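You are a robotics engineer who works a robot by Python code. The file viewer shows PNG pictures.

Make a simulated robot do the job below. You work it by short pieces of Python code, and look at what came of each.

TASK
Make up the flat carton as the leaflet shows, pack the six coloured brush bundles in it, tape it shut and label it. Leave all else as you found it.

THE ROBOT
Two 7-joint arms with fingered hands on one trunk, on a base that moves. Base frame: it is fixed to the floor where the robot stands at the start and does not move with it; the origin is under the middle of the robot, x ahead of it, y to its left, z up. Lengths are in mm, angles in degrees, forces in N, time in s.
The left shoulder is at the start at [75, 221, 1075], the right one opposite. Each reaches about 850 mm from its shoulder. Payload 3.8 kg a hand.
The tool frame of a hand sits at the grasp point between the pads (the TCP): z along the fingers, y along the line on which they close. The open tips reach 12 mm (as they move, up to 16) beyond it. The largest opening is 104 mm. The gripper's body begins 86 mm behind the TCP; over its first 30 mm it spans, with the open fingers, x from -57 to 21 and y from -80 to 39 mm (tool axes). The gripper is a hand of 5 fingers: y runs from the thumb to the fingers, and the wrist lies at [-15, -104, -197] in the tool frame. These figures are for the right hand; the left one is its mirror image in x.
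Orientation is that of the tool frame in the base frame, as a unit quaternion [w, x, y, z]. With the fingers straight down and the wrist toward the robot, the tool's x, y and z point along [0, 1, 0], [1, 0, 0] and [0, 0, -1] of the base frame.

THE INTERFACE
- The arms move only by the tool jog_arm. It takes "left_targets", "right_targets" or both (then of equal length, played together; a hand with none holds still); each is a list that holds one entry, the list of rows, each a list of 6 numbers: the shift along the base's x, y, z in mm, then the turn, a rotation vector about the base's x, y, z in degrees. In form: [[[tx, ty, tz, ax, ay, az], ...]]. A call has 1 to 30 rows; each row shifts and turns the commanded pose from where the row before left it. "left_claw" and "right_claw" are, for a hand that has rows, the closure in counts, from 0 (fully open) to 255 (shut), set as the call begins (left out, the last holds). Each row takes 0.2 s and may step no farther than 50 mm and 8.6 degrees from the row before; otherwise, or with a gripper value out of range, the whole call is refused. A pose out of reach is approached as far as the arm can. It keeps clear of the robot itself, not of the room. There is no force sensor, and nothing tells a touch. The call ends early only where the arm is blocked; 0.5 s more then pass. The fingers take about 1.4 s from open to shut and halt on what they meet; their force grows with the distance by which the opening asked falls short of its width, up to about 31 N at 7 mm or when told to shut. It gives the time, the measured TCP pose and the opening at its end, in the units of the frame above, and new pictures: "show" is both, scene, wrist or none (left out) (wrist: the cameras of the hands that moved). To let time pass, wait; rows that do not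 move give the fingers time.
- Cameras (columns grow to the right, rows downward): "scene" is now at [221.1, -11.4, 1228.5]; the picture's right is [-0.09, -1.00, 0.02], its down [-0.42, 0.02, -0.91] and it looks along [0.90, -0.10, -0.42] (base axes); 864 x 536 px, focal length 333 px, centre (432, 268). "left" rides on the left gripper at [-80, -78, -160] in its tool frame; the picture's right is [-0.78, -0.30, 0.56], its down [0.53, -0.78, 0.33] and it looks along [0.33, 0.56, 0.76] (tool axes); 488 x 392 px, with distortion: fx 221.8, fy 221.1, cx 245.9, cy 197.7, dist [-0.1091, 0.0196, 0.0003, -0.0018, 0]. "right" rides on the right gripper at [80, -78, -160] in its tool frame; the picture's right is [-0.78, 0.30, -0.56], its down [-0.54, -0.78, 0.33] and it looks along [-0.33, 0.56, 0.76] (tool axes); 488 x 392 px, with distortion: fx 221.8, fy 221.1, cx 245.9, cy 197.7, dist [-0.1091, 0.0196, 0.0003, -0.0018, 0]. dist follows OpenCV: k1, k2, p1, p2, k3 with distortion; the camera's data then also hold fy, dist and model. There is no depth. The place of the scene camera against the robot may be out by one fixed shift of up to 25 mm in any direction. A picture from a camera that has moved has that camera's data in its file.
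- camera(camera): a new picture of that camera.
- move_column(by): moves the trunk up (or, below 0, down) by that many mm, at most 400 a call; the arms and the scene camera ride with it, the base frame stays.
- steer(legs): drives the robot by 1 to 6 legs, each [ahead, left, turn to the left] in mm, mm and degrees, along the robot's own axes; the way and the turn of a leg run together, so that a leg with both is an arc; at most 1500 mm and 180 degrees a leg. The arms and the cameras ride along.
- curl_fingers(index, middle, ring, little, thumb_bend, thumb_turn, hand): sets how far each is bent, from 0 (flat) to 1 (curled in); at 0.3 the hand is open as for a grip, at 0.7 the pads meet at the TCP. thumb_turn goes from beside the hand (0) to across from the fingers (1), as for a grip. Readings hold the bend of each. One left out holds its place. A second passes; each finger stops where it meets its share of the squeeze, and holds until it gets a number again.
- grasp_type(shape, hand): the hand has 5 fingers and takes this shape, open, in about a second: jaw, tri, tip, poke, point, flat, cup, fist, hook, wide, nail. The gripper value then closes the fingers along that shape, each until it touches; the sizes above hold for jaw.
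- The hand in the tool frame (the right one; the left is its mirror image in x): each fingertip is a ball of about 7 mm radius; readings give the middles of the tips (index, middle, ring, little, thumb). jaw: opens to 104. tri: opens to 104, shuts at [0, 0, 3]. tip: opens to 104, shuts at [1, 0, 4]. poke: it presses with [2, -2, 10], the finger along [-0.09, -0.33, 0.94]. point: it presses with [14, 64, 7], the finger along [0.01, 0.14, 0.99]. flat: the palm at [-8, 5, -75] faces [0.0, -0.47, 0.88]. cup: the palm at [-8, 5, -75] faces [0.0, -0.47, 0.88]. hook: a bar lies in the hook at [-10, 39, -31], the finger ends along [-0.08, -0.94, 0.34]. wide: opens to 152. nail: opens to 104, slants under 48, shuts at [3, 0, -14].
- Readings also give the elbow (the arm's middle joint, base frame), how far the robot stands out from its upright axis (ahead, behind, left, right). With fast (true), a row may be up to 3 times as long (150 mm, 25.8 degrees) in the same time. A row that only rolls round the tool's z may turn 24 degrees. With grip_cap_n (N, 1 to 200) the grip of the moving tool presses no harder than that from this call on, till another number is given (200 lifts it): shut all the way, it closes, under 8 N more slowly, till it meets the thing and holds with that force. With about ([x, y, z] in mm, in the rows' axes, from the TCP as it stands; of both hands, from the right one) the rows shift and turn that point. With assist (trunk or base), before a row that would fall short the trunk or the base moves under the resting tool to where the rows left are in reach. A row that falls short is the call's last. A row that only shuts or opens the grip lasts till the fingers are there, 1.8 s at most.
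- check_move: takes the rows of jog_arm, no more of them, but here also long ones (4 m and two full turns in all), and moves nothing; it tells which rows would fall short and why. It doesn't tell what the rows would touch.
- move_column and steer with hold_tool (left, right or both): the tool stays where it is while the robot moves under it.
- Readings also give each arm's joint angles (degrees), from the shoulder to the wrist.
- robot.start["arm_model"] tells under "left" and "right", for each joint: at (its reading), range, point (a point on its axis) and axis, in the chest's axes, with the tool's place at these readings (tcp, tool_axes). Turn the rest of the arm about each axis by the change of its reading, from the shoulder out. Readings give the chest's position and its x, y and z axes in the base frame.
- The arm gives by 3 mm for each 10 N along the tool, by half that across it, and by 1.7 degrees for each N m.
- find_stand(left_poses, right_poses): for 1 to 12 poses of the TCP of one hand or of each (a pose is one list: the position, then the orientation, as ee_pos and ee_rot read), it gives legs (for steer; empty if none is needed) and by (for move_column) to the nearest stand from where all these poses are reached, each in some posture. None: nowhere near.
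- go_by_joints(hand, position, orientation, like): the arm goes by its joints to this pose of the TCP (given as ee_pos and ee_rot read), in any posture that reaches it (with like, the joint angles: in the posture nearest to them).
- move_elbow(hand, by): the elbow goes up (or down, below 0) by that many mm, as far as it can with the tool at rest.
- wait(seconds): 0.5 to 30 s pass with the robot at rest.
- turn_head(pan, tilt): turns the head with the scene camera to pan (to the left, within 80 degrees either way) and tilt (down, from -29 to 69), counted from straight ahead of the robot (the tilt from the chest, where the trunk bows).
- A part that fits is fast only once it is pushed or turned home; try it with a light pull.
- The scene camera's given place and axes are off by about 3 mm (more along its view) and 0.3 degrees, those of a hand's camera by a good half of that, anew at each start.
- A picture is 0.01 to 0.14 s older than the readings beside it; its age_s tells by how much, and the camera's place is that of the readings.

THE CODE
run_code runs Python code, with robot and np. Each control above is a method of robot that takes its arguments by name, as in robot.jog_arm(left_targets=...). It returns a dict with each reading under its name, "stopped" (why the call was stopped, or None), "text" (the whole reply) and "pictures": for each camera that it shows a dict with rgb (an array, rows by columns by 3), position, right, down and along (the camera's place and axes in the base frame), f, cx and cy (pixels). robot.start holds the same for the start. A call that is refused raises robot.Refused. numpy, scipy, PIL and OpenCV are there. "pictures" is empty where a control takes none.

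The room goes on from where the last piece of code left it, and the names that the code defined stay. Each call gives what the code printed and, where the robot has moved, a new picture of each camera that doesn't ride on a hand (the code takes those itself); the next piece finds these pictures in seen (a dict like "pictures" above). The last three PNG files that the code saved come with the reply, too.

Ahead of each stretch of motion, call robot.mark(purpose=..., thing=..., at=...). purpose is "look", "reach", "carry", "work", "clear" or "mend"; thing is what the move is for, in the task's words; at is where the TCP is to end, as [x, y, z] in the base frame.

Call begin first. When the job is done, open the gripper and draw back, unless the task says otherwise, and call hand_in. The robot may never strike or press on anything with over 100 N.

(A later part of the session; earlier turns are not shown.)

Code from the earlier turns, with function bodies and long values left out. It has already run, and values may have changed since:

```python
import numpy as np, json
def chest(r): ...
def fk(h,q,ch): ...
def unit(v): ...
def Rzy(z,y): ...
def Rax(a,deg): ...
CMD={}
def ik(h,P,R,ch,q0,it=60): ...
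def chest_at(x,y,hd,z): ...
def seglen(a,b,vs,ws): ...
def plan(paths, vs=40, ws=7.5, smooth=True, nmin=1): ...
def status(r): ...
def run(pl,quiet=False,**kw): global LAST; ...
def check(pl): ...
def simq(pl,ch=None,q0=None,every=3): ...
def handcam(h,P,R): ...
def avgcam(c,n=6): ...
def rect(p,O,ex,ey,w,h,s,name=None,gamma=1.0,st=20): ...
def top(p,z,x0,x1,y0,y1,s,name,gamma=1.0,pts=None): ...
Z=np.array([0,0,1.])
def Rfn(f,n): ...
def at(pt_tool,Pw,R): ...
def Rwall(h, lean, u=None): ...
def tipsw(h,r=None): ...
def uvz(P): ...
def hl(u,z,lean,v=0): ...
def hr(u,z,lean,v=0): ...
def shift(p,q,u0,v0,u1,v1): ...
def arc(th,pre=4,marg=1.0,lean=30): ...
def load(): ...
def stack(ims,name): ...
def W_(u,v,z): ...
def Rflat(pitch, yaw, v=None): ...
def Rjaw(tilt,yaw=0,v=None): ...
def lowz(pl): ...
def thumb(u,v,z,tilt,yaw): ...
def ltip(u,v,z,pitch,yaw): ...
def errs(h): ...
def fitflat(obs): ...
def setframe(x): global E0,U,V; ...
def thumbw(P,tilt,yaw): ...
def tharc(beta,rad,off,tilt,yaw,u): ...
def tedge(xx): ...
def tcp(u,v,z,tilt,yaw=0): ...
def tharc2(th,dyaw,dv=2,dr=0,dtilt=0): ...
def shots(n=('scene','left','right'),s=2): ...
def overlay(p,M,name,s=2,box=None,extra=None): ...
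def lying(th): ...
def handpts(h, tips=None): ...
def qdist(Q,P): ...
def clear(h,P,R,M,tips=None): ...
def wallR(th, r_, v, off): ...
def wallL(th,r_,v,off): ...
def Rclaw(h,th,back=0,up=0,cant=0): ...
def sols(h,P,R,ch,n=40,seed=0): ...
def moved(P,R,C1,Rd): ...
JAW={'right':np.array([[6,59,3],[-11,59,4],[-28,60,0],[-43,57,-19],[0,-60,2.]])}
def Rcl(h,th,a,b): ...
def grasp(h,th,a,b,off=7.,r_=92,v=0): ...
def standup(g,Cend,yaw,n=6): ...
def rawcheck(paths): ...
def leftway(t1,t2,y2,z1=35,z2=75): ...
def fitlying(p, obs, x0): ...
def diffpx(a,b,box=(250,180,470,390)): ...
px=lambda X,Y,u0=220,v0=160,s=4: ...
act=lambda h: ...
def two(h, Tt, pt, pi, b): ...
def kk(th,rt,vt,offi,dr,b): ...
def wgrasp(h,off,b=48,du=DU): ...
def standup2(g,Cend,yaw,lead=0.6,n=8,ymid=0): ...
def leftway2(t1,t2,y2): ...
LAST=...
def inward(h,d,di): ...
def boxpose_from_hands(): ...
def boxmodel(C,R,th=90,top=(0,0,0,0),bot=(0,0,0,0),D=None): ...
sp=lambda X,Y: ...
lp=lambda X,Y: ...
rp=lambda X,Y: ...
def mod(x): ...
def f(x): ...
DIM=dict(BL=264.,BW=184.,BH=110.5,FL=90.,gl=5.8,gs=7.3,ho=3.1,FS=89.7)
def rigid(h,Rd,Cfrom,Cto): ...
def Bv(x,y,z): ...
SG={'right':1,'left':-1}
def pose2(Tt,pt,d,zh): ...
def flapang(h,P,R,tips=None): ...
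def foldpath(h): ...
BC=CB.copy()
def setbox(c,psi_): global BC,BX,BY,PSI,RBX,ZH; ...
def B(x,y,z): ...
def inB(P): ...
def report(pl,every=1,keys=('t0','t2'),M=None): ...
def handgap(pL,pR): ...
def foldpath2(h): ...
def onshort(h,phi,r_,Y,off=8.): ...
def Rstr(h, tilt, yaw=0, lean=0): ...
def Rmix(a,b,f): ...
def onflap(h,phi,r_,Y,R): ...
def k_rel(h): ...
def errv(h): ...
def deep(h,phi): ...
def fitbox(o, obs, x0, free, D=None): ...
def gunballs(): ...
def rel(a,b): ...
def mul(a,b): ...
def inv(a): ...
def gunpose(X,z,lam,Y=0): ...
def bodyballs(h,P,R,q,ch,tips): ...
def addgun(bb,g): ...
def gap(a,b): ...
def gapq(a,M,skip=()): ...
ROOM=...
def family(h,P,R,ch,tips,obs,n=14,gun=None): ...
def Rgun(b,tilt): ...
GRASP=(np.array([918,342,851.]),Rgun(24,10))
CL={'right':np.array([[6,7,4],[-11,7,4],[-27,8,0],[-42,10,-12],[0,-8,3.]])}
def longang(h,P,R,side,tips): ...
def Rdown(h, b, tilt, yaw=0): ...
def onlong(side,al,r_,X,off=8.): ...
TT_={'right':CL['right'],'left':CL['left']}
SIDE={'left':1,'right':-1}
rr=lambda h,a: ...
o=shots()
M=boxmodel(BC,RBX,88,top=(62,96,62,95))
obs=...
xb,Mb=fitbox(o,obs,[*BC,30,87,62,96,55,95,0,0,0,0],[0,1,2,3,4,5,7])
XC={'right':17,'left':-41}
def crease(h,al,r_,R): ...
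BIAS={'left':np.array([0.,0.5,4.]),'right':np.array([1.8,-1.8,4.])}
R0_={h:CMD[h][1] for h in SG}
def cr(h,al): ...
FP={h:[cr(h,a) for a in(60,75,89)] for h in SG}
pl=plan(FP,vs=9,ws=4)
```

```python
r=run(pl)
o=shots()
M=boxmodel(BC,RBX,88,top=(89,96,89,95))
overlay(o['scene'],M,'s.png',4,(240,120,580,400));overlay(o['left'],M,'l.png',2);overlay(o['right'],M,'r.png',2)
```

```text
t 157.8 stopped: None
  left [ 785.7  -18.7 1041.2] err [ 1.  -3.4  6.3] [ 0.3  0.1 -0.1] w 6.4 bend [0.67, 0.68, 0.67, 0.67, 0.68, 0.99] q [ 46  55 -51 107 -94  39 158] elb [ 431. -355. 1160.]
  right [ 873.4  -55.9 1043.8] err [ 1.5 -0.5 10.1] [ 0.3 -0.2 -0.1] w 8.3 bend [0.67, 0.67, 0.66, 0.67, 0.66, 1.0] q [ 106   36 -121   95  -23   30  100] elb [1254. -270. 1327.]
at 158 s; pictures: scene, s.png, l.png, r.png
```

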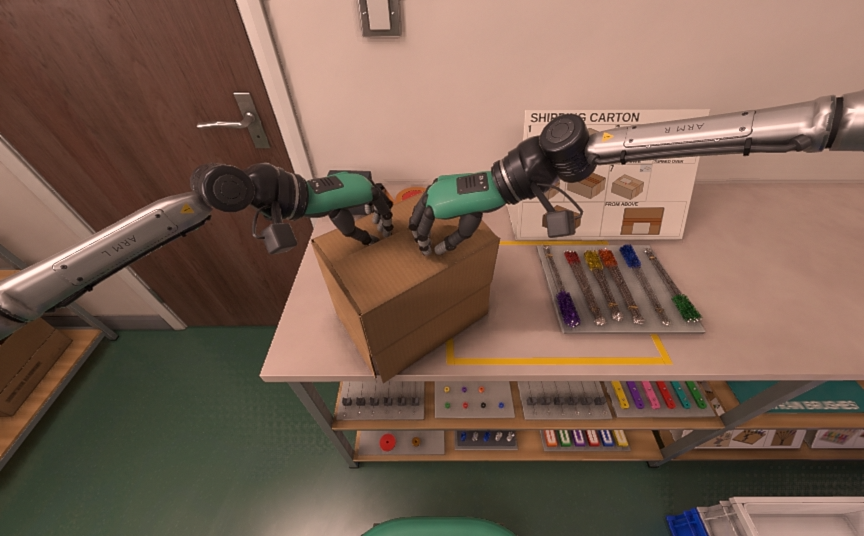

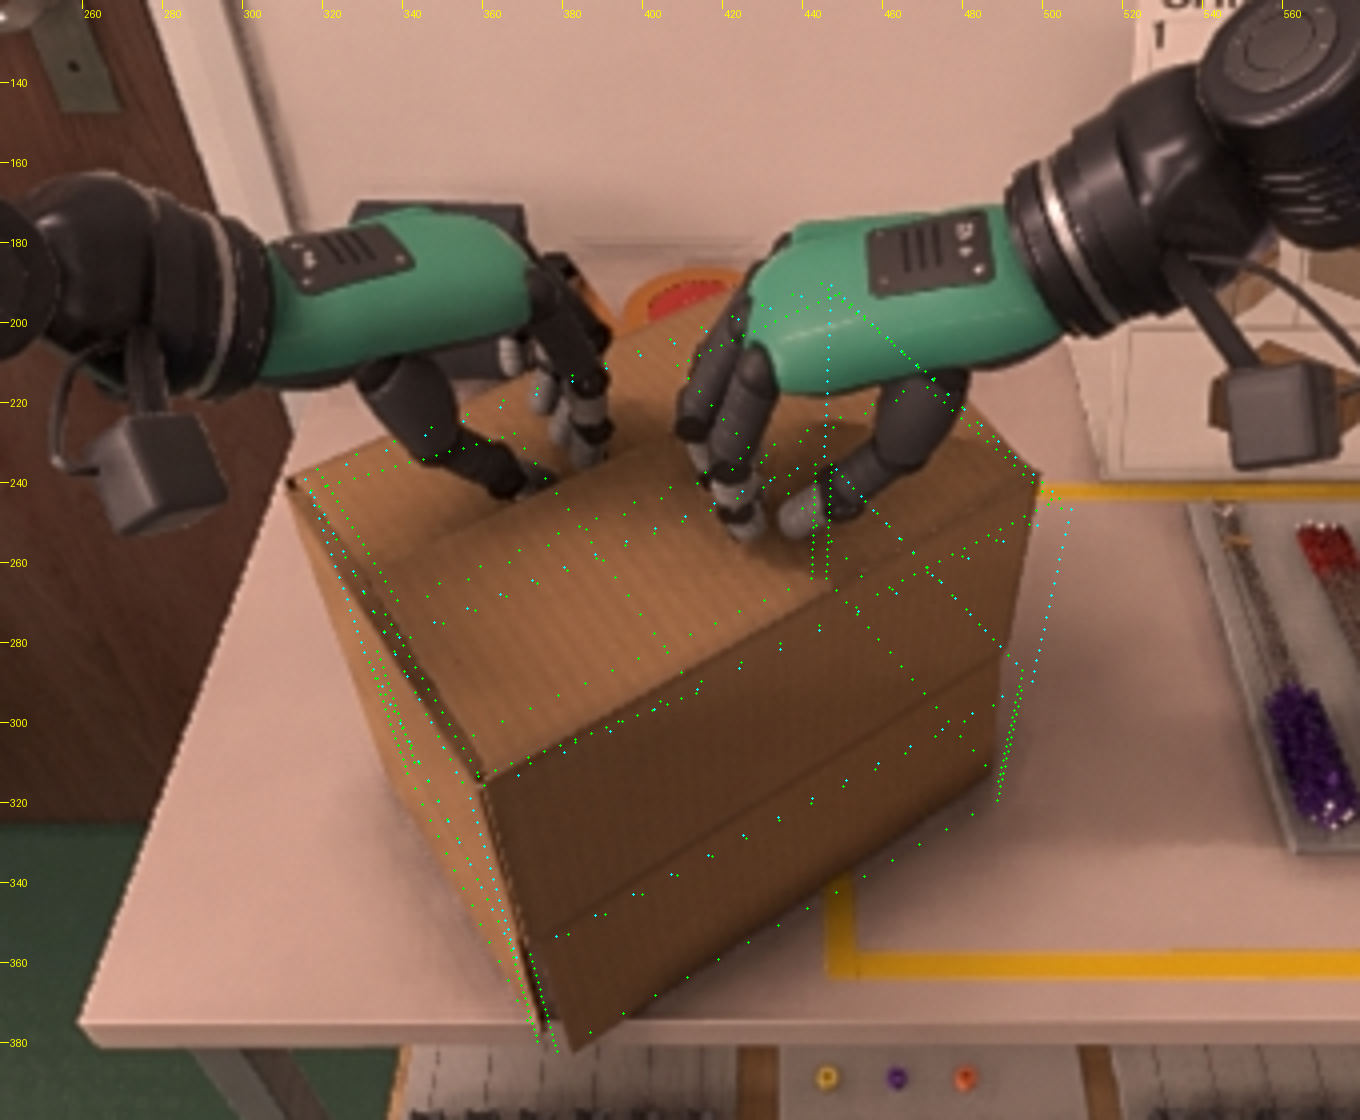

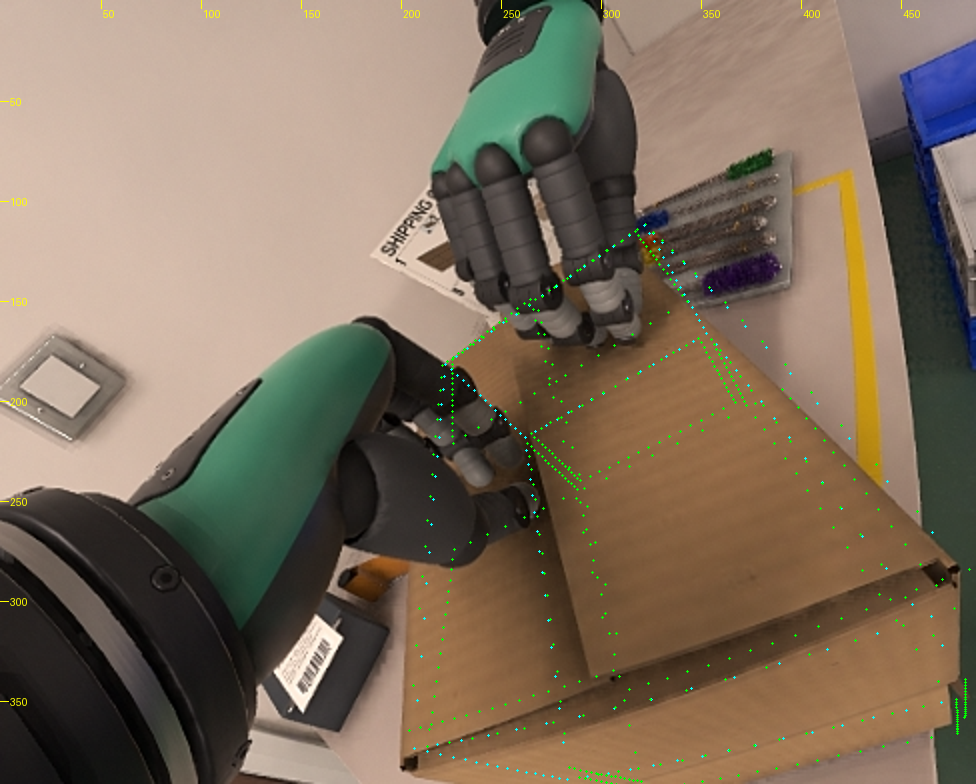

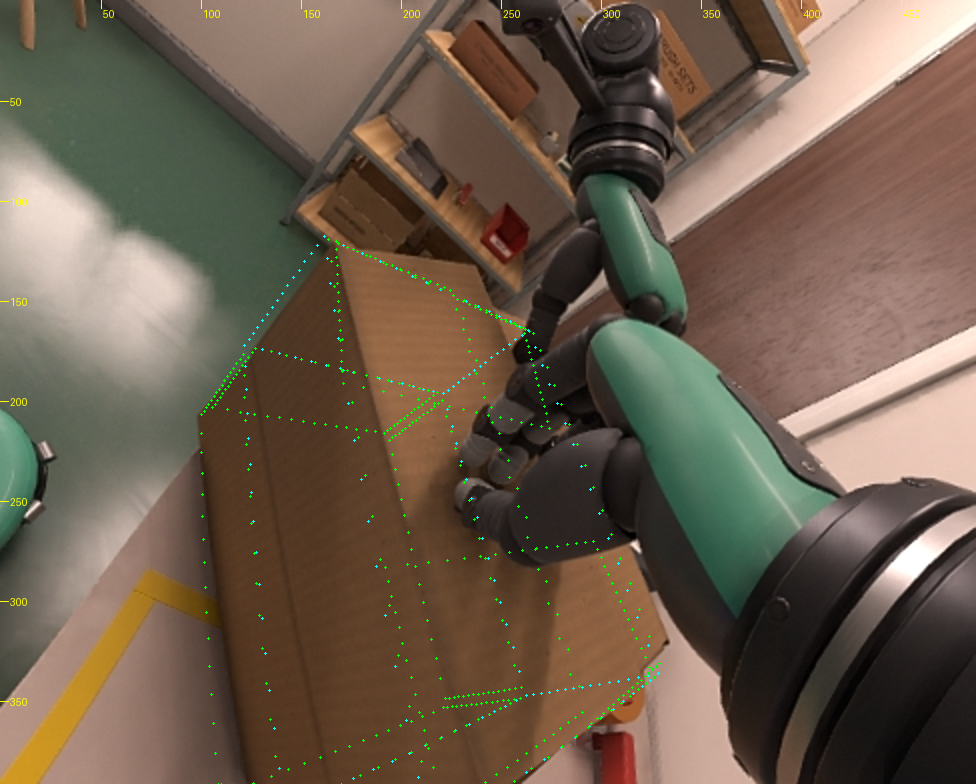

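```python
import inspect, time
names=['cam','avgcam','shots','onz','tri','projf','crop','top','overlay','px','sp','lp','rp','sync','plan','check','rawcheck','run','simq','status','errv','act','tipsw','ik','fk','sols','chest','chest_at','leg_to','handcam','at','Rax','Rzy','Rmix','Rjaw','Rfn','rigid','mul','inv','rel','boxmodel','fitbox','setbox','B','inB','Bv','onshort','onlong','onflap','deep','Rstr','Rdown','pose2','two','wgrasp','flapang','longang','report','handpts','clear','handgap','bodyballs','addgun','gap','gapq','family','cr','gunpose','Rgun','tedge']
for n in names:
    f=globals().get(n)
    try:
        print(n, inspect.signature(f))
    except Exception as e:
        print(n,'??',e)
o=shots()
print(CMD); print(DIM)
```

```text
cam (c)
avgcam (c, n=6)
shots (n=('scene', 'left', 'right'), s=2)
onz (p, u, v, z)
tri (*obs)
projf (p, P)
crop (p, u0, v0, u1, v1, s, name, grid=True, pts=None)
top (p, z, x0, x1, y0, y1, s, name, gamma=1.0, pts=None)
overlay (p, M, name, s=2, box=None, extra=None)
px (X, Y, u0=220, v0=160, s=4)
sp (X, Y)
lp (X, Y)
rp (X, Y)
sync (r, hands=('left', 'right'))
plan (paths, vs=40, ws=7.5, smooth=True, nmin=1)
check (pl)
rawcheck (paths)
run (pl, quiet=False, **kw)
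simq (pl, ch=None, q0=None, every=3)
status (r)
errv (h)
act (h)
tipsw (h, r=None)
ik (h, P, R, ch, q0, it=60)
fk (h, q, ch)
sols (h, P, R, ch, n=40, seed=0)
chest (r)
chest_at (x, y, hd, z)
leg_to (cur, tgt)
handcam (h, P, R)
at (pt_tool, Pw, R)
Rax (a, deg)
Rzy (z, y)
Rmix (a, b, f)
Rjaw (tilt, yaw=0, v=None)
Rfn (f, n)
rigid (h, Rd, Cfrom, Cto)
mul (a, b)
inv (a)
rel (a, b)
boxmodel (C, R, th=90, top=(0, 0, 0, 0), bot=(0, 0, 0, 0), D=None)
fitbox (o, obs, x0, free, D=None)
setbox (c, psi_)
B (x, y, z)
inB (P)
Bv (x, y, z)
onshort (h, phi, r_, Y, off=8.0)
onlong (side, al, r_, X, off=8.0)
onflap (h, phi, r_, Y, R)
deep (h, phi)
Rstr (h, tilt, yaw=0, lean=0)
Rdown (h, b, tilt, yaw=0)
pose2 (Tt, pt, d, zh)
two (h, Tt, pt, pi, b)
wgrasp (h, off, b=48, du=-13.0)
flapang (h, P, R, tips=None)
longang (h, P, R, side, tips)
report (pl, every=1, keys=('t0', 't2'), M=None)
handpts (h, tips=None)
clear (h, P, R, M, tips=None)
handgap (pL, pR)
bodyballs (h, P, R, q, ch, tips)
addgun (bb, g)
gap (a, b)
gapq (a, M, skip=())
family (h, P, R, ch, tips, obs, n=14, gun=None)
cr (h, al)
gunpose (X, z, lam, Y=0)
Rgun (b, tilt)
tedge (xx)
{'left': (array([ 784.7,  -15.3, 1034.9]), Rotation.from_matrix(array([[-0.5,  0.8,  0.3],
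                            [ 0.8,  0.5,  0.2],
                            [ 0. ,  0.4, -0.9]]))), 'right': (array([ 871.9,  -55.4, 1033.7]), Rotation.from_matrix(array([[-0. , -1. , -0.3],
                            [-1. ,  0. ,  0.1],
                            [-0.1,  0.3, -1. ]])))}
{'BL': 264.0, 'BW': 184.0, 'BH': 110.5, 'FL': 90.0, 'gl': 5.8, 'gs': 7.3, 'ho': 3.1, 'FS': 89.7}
at 158 s; pictures: s.png, l.png, r.png
```

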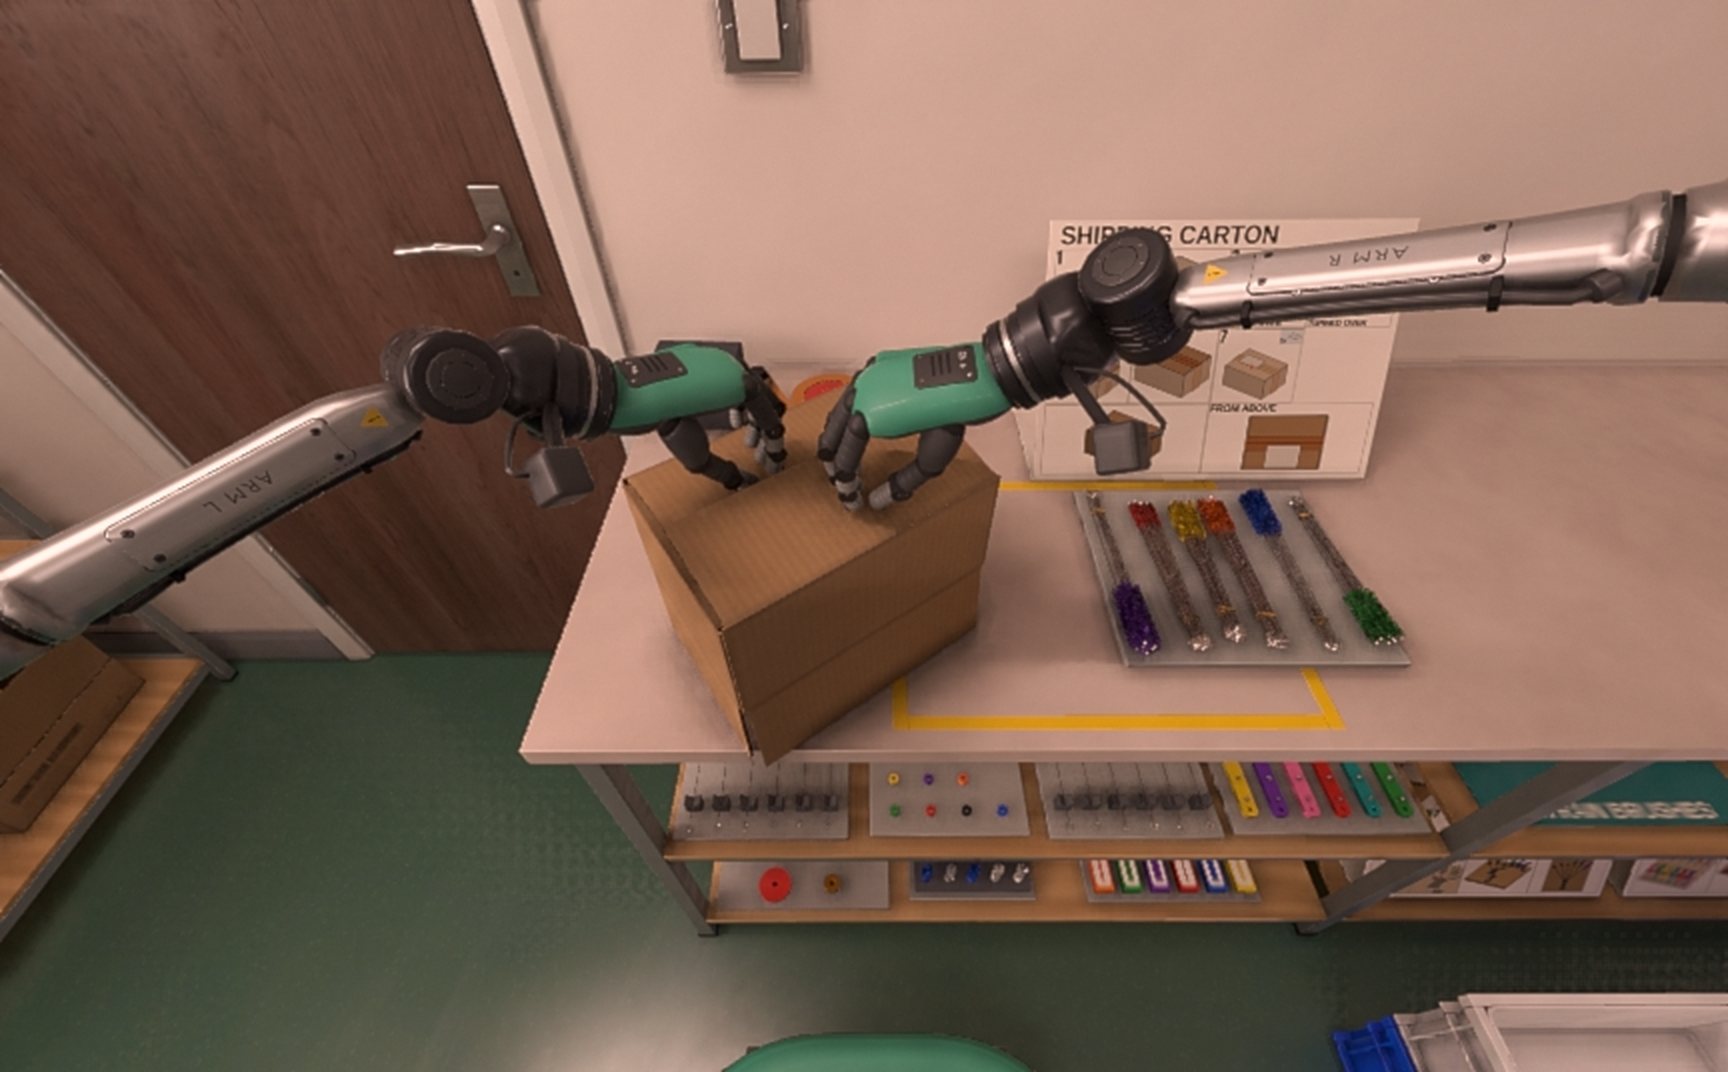

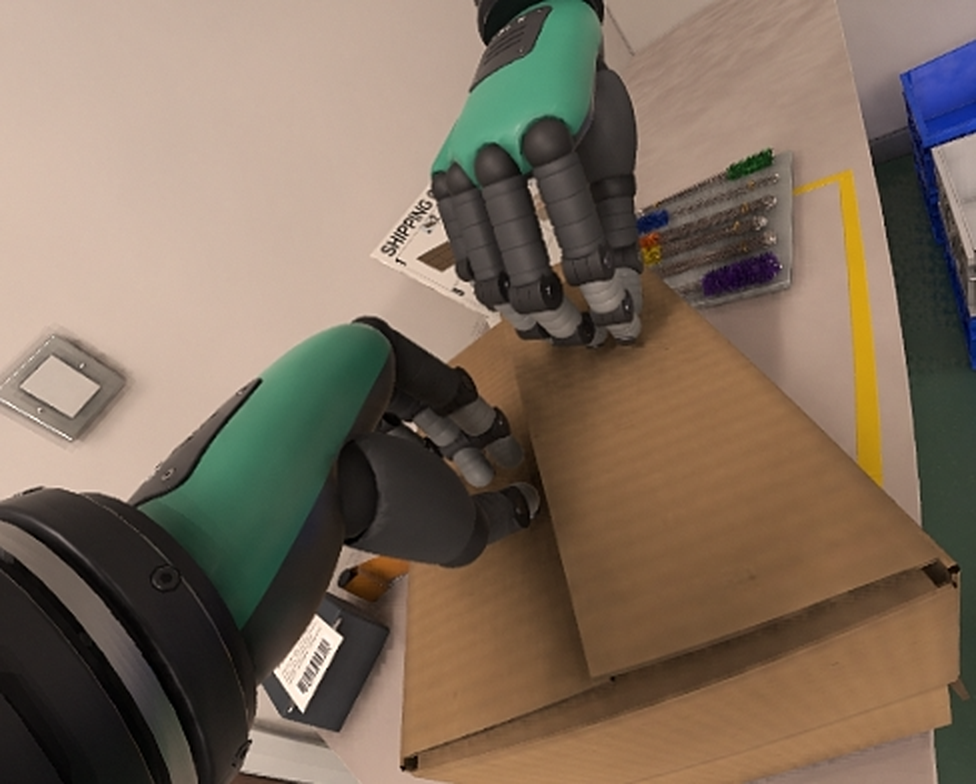

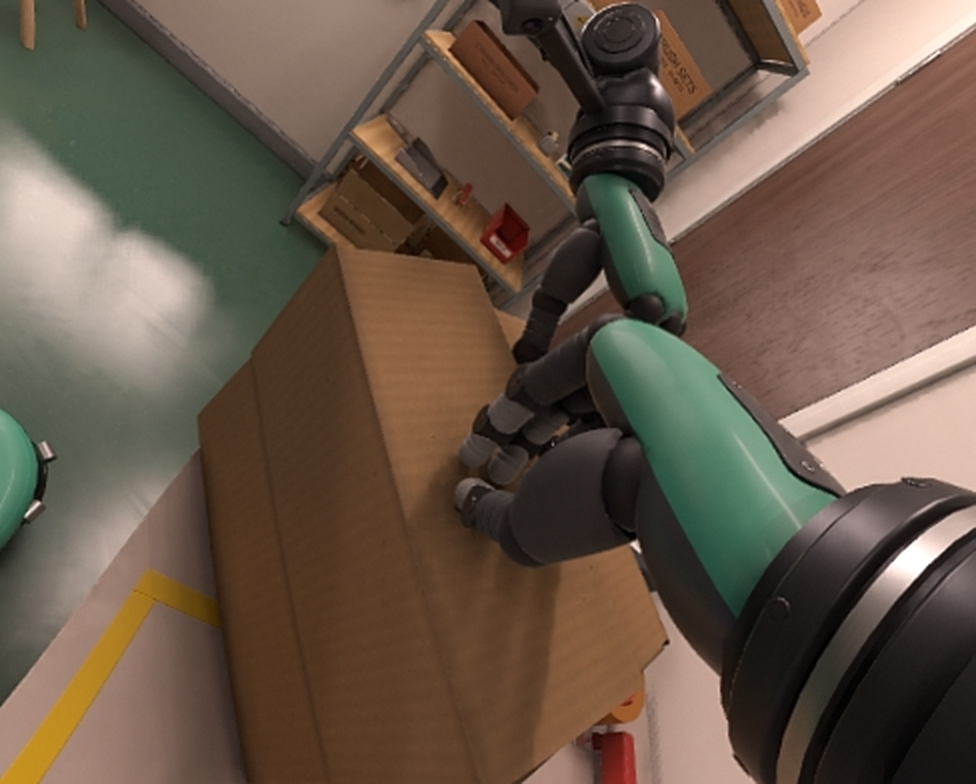

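```python
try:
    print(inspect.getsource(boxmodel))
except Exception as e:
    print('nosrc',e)
print(xb)
import dis
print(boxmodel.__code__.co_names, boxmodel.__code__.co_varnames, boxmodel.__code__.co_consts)
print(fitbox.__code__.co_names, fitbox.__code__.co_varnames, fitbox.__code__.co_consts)
M=boxmodel(np.array([832,-17,964.]),Rax([0,0,1],34),88,(80,95,85,95),(0,0,0,0))
print({k:np.round(v,0).tolist() for k,v in M.items()})
overlay(o['scene'],M,'ov_s.png',4,(280,150,560,400))
overlay(o['left'],M,'ov_l.png',2)
overlay(o['right'],M,'ov_r.png',2)
```

```text
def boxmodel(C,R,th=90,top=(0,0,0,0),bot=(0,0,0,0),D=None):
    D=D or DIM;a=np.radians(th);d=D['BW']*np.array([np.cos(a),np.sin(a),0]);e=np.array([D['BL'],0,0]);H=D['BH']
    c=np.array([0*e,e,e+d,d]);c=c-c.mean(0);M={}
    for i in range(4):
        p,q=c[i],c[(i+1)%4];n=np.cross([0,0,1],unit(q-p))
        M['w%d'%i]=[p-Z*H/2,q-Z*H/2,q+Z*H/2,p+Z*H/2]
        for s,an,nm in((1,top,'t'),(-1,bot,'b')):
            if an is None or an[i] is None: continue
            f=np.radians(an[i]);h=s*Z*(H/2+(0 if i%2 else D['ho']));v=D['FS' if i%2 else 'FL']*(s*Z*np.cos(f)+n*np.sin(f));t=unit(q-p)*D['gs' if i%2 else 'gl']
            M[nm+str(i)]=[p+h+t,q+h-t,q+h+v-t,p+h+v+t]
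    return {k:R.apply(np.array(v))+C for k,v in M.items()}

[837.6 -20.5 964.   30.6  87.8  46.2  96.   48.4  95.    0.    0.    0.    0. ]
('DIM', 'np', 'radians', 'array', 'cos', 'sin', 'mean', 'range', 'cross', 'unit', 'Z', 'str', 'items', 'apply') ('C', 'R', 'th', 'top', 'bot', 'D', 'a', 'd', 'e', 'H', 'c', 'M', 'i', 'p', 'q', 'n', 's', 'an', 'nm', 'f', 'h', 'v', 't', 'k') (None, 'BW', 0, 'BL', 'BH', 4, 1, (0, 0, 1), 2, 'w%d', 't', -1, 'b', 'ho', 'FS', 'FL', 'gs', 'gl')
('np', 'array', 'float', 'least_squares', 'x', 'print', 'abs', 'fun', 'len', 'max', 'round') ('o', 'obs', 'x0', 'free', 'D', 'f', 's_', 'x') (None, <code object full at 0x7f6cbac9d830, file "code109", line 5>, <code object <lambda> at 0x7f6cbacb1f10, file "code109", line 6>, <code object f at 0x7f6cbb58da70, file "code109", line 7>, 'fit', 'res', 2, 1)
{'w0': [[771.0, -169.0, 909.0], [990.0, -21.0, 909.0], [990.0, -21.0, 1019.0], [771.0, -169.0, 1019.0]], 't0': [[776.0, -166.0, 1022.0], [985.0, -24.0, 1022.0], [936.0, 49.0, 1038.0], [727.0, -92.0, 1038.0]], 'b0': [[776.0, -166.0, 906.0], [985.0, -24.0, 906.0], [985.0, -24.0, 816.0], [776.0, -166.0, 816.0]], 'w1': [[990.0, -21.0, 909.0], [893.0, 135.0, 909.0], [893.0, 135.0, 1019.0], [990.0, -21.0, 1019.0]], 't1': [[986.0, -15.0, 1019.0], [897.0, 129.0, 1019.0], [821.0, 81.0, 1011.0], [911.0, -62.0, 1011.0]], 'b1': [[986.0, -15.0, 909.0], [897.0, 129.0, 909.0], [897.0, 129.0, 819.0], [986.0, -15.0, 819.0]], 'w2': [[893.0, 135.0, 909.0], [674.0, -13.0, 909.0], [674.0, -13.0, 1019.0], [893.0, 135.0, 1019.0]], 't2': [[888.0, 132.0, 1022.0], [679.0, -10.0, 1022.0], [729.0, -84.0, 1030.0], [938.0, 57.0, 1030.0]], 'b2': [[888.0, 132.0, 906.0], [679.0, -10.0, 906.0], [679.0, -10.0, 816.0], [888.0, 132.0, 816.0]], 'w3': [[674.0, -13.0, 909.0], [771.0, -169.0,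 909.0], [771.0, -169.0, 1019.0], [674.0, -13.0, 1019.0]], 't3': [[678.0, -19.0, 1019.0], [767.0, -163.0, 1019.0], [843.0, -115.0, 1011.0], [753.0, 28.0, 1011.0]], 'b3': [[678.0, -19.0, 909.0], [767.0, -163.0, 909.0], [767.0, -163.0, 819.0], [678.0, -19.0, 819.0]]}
at 158 s; pictures: ov_s.png, ov_l.png, ov_r.png
```

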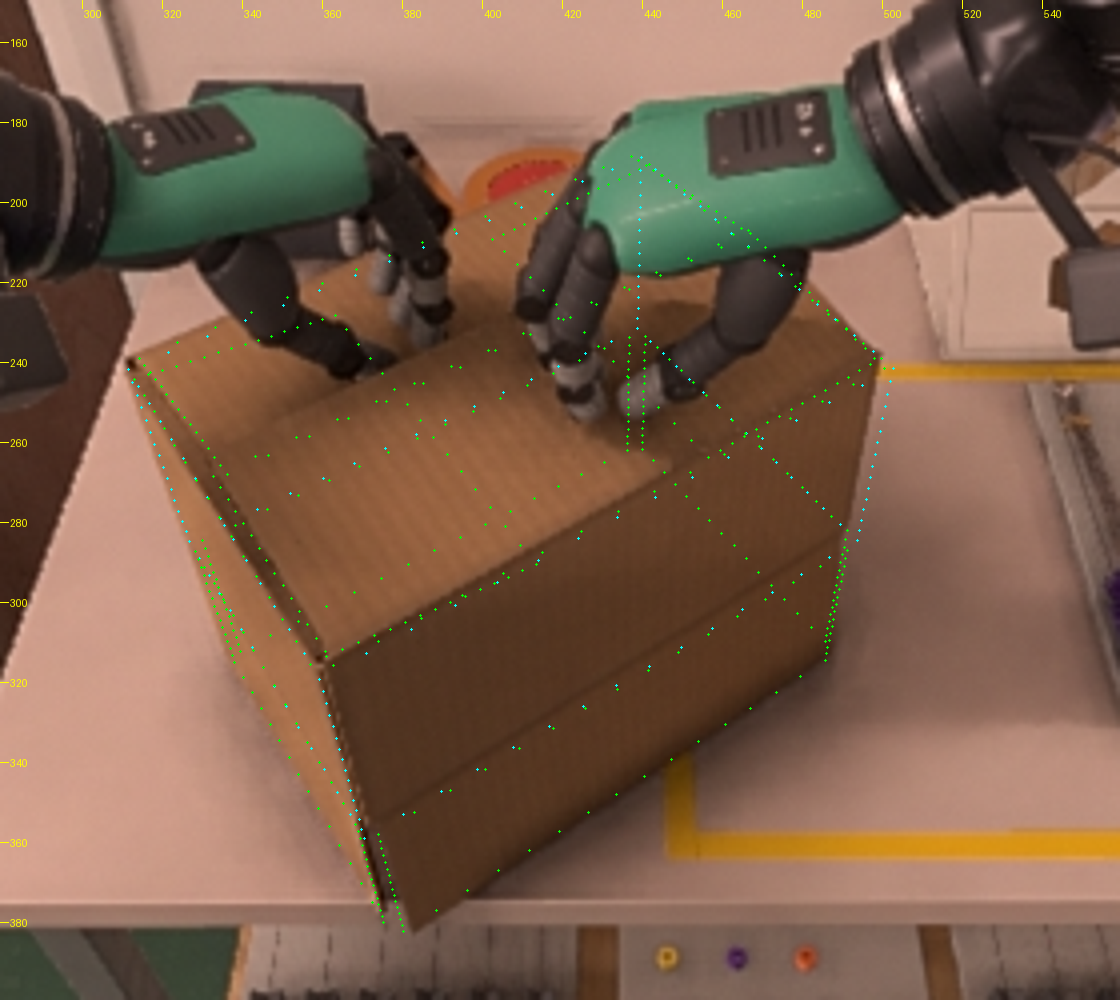

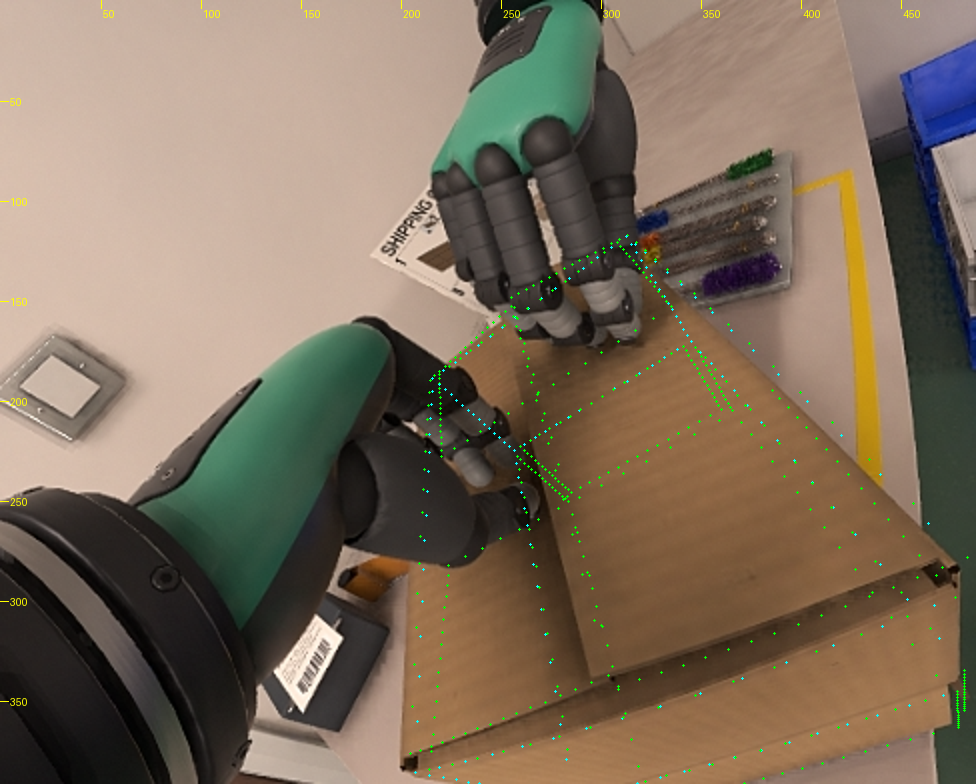

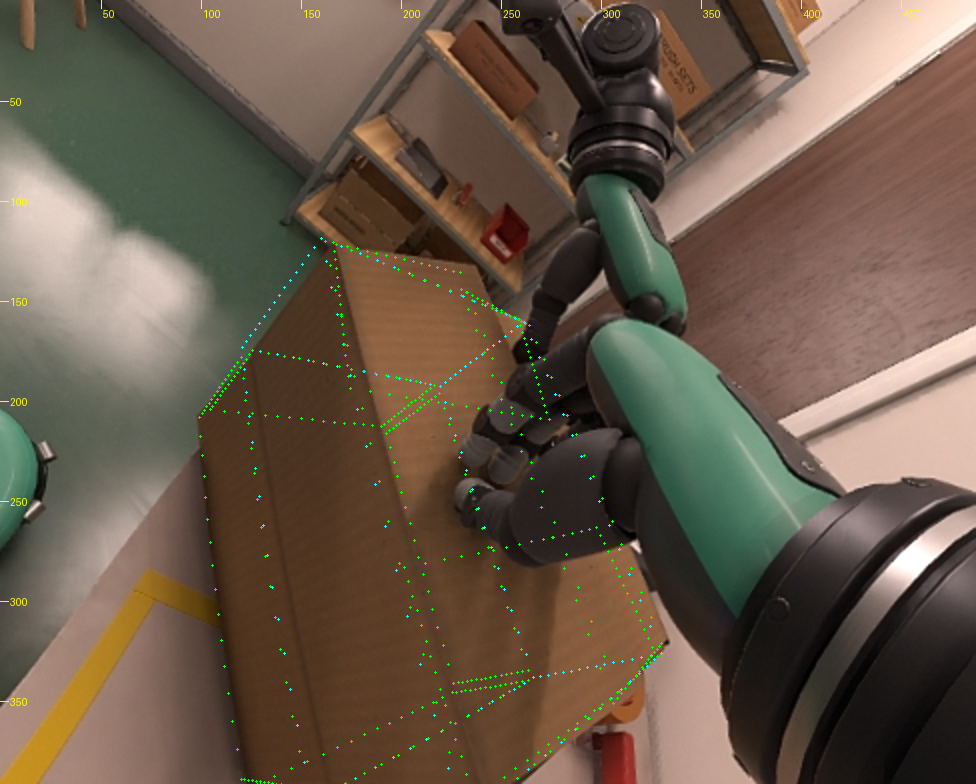

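```python
S4=lambda X,Y:('scene',280+X/4-0.375,150+Y/4-0.375)
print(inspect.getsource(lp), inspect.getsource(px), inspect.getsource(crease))
obs=[('w2',2,*S4(129,362)),('w0',3,*S4(320,661)),('w0',2,*S4(880,358)),('t0',3,*S4(228,443)),('b0',2,*S4(826,660)),
     ('w0',3,*lp(952,573)),('w2',2,*lp(408,763)),('t0',3,*lp(589,678)),
     ('t0',0,*rp(338,250)),('t0',3,*rp(476,265)),('w2',3,*rp(664,642))]
xb,M=fitbox(o,obs,[832,-17,964,34,88,80,95,87,95,0,0,0,0],[0,1,2,3,4,5])
overlay(o['scene'],M,'ov_s.png',4,(280,150,560,400))
overlay(o['left'],M,'ov_l.png',2)
overlay(o['right'],M,'ov_r.png',2)
setbox(xb[:3],xb[3])
for h in ('left','right'): print(h, inB(tipsw(h)))
```

```text
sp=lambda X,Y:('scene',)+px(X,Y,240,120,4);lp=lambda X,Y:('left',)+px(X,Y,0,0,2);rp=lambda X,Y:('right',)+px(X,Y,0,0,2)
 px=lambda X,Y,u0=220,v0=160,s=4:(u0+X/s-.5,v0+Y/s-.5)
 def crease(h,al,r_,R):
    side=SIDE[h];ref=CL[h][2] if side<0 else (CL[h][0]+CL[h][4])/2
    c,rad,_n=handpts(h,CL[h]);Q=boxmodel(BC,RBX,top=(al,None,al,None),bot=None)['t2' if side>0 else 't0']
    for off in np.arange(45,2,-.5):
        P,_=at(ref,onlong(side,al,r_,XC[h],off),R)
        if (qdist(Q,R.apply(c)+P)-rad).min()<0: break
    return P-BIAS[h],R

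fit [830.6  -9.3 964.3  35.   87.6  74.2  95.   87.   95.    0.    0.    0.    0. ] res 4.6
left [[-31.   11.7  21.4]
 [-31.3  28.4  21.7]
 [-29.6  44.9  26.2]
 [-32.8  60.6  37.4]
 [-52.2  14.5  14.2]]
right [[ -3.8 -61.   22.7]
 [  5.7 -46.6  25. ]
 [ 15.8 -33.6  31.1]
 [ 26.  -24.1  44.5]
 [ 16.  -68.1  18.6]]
at 158 s; pictures: ov_s.png, ov_l.png, ov_r.png
```

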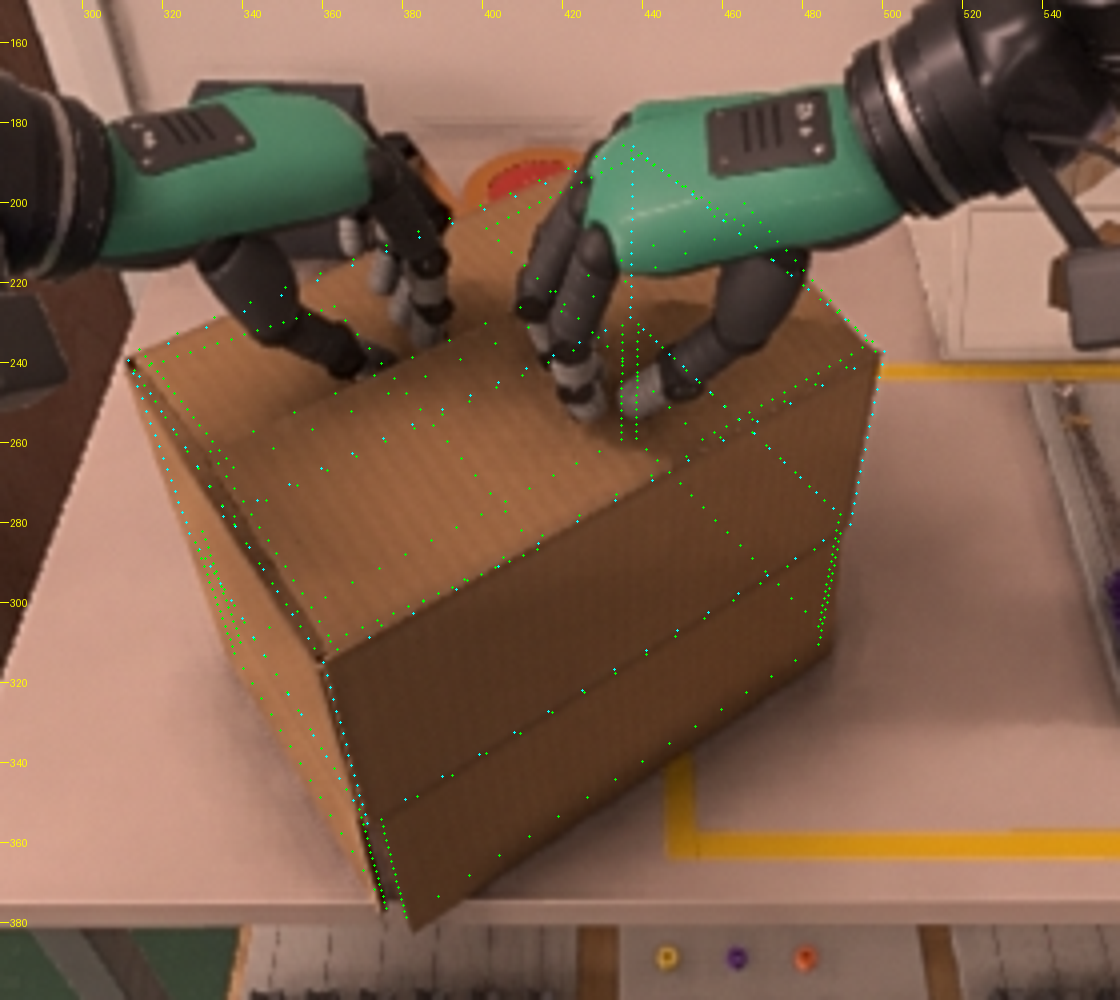

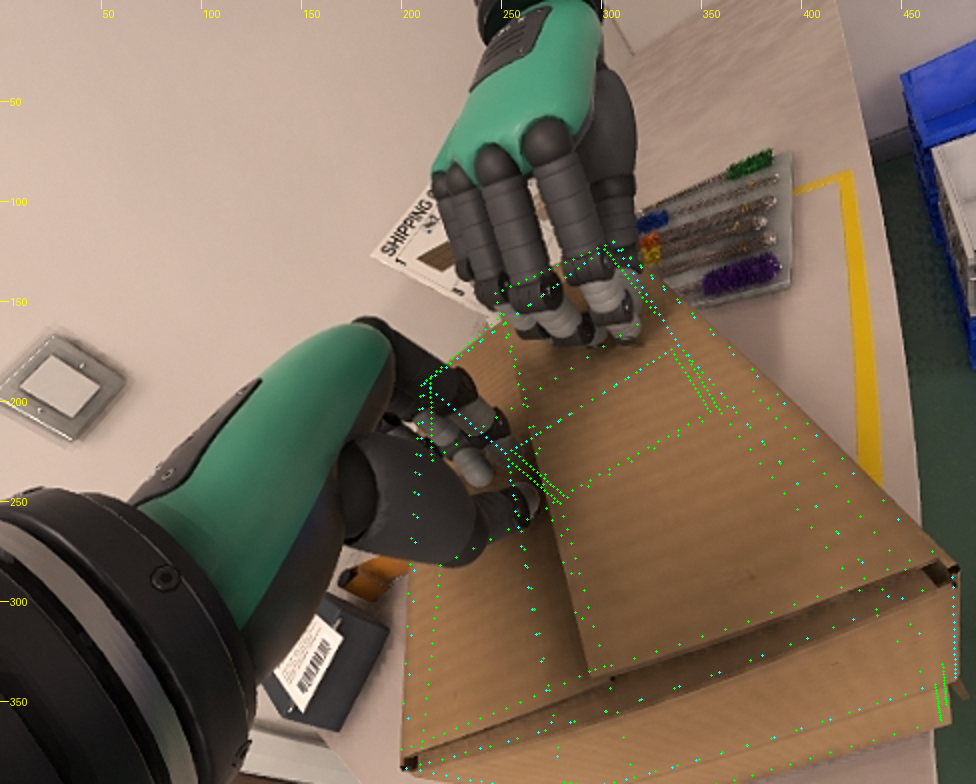

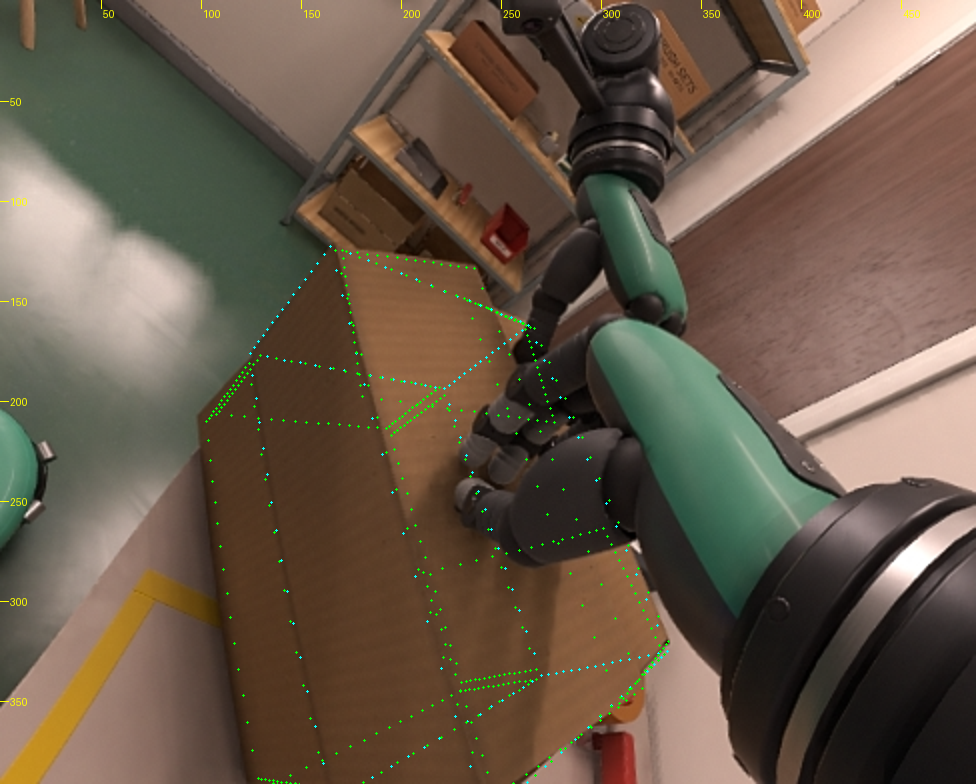

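```python
def tipsAt(h,w):
    # tip set for a half opening (tip centre) w
    f=(w-10.5)/(59-10.5);T=CL[h]+(JAW[h]-CL[h])*f
    T[3,2]=np.interp(w,[10,48,59],[-12,-13.2,-19]);return T
def Rhold(gam,b,tilt=0):
    y=Rax(Z,gam).apply(BX);R=Rzy(-Z,y)
    return R*Rax([0,1,0],b)*Rax([1,0,0],tilt)
def holdpose(X,Yth,gam,b,w,tilt=0,z=11.6):
    T=tipsAt('left',w);R=Rhold(gam,b,tilt)
    # level thumb and lowest finger
    if tilt==0:
        for _ in range(3):
            W=R.apply(T);j=W[:4,2].argmin();d=W[j]-W[4];ax=unit(np.cross(d,Z));R=Rax(ax,-np.degrees(np.arcsin(d[2]/np.linalg.norm(d))))*R
    return at(T[4],B(X,Yth,z),R),T
def torso(ch):
    c,C=ch;pts=[c+C@np.array([0,y,z]) for y in(-55,55) for z in(-20,-130,-240,-350)]+[c+C@np.array([75,0,190])]
    return np.array(pts),np.array([100]*8+[105.]),['torso']*8+['head']
def sub(bb,skip):
    i=[k for k,n in enumerate(bb[2]) if n not in skip];return bb[0][i],bb[1][i],[bb[2][k] for k in i]
Mc=boxmodel(BC,RBX,88,top=(90,None,90,None))
qL0=np.array(LAST['left_joint angles']);qR0=np.array(LAST['right_joint angles'])
print('cam in chest',chest(LAST)[1].T@(o['scene']['position']-chest(LAST)[0]))
(P,R),T=holdpose(-75,30,-60,20,35);print(inB(R.apply(T)+P),inB(R.apply([15,-104,-197])+P))
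for st in [(880,-410,88,1150),(820,-410,88,1150),(820,-410,80,1150),(880,-410,95,1150),(880,-410,88,1200),(820,-410,80,1200),(760,-420,75,1150)]:
    ch=chest_at(*st);print(st)
    fr=family('right',*GRASP,ch,JAW['right'],{**Mc,**ROOM},n=8)
    print('  R',len(fr),fr[:1],fr[-1:])
    for gam in(-30,-60,-90):
        (P,R),T=holdpose(-75,30,gam,20,35)
        q,e=ik('left',P,R,ch,qL0);bb=bodyballs('left',P,R,q,ch,T)
        pts=fk('left',q,ch)[2]
        print('  L',gam,q.round(),round(e,1),'sw',round(np.linalg.norm(pts[5]-pts[1])),gap(sub(bb,['upper']),torso(ch)))
```

```text
cam in chest [122.   17.4 114.8]
[[-43.8 -34.3  11.6]
 [-30.6 -25.5  16.5]
 [-17.3 -19.5  25.9]
 [ -9.6 -12.9  43.1]
 [-75.   30.   11.6]] [[-159.    68.3  201.8]]
(880, -410, 88, 1150)
  R 5 [([60, -8, -9, 47, 18, -48, 11], [1068.0, -115.0, 985.0], (12, 'fore', 'w0'))] [([85, 14, -88, 47, -112, 28, -134], [1156.0, -80.0, 1071.0], (43, 'f1', 'wall'))]
  L -30 [ 68.  67. -40. 140. -89.  70. 160.] 0.0 sw 268 (126, 'cam', 'torso')
  L -60 [ 63.  64. -35. 132. -68.  77. 124.] 0.0 sw 309 (184, 'cuff', 'head')
  L -90 [ 63.  54. -35. 122. -58.  97. 100.] 0.0 sw 356 (185, 'f0', 'torso')
(820, -410, 88, 1150)
  R 5 [([59, -2, -7, 51, 24, -51, 6], [1038.0, -118.0, 976.0], (-8, 'fore', 'w0'))] [([85, 22, -88, 51, -104, 27, -143], [1134.0, -89.0, 1073.0], (43, 'f1', 'wall'))]
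  L -30 [  69.   48.  -43.  138. -102.   79.  170.] 0.0 sw 279 (101, 'cam', 'head')
  L -60 [ 71.  52. -45. 131. -77.  76. 134.] 0.0 sw 315 (153, 'cam', 'head')
  L -90 [ 69.  44. -42. 120. -63.  93. 106.] 0.0 sw 361 (179, 'cuff', 'head')
(820, -410, 80, 1150)
  R 5 [([71, -12, -5, 27, 24, -42, -2], [1031.0, -118.0, 1036.0], (-12, 'fore', 'w0'))] [([89, 1, -101, 27, -70, 24, -168], [1074.0, -105.0, 1084.0], (27, 'fore', 'w0'))]
  L -30 [  53.   48.  -24.  142. -103.   90.  170.] 7.5 sw 260 (100, 'cam', 'torso')
  L -60 [ 64.  66. -36. 137. -73.  72. 135.] 0.0 sw 285 (154, 'cam', 'torso')
  L -90 [ 62.  57. -34. 127. -60.  90. 107.] 0.0 sw 331 (175, 'f0', 'torso')
(880, -410, 95, 1150)
  R 5 [([53, -3, -2, 61, 15, -54, 11], [1059.0, -113.0, 952.0], (6, 'fore', 'w0'))] [([74, 27, -69, 61, -129, 36, -130], [1180.0, -73.0, 1037.0], (43, 'f1', 'wall'))]
  L -30 [ 73.  55. -47. 135. -92.  72. 158.] 0.0 sw 295 (125, 'cam', 'head')
  L -60 [ 69.  52. -42. 126. -72.  81. 124.] 0.0 sw 336 (177, 'cuff', 'head')
  L -90 [ 69.  43. -41. 115. -61.  99.  99.] 0.0 sw 382 (192, 'f0', 'torso')
(880, -410, 88, 1200)
  R 6 [([66, -8, -13, 24, 27, -34, 5], [1066.0, -109.0, 1073.0], (19, 'fore', 'w0'))] [([82, 2, -105, 24, -72, 18, -161], [1093.0, -91.0, 1113.0], (43, 'f1', 'wall'))]
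  L -30 [ 59.  69. -45. 140. -96.  63. 157.] 0.0 sw 271 (137, 'cam', 'torso')
  L -60 [ 55.  65. -40. 131. -73.  72. 118.] 0.0 sw 314 (198, 'cam', 'torso')
  L -90 [ 57.  56. -40. 120. -63.  93.  92.] 0.0 sw 362 (204, 'f0', 'torso')
(820, -410, 80, 1200)
  R 0 [] []
  L -30 [  56.   64.  -42.  142. -105.   69.  169.] 6.1 sw 260 (112, 'cam', 'torso')
  L -60 [ 56.  68. -42. 136. -79.  66. 130.] 0.0 sw 288 (164, 'cam', 'torso')
  L -90 [ 55.  59. -39. 126. -65.  85. 100.] 0.0 sw 336 (194, 'f0', 'torso')
(760, -420, 75, 1150)
  R 0 [] []
  L -30 [  48.   27.  -21.  142. -123.  107.  170.] 0.0 sw 261 (96, 'cam', 'head')
  L -60 [ 69.  60. -42. 136. -81.  72. 145.] 0.0 sw 291 (141, 'cam', 'torso')
  L -90 [ 66.  53. -39. 126. -65.  86. 114.] 0.0 sw 335 (180, 'cuff', 'head')
at 158 s; pictures: none, as the robot has not moved
```

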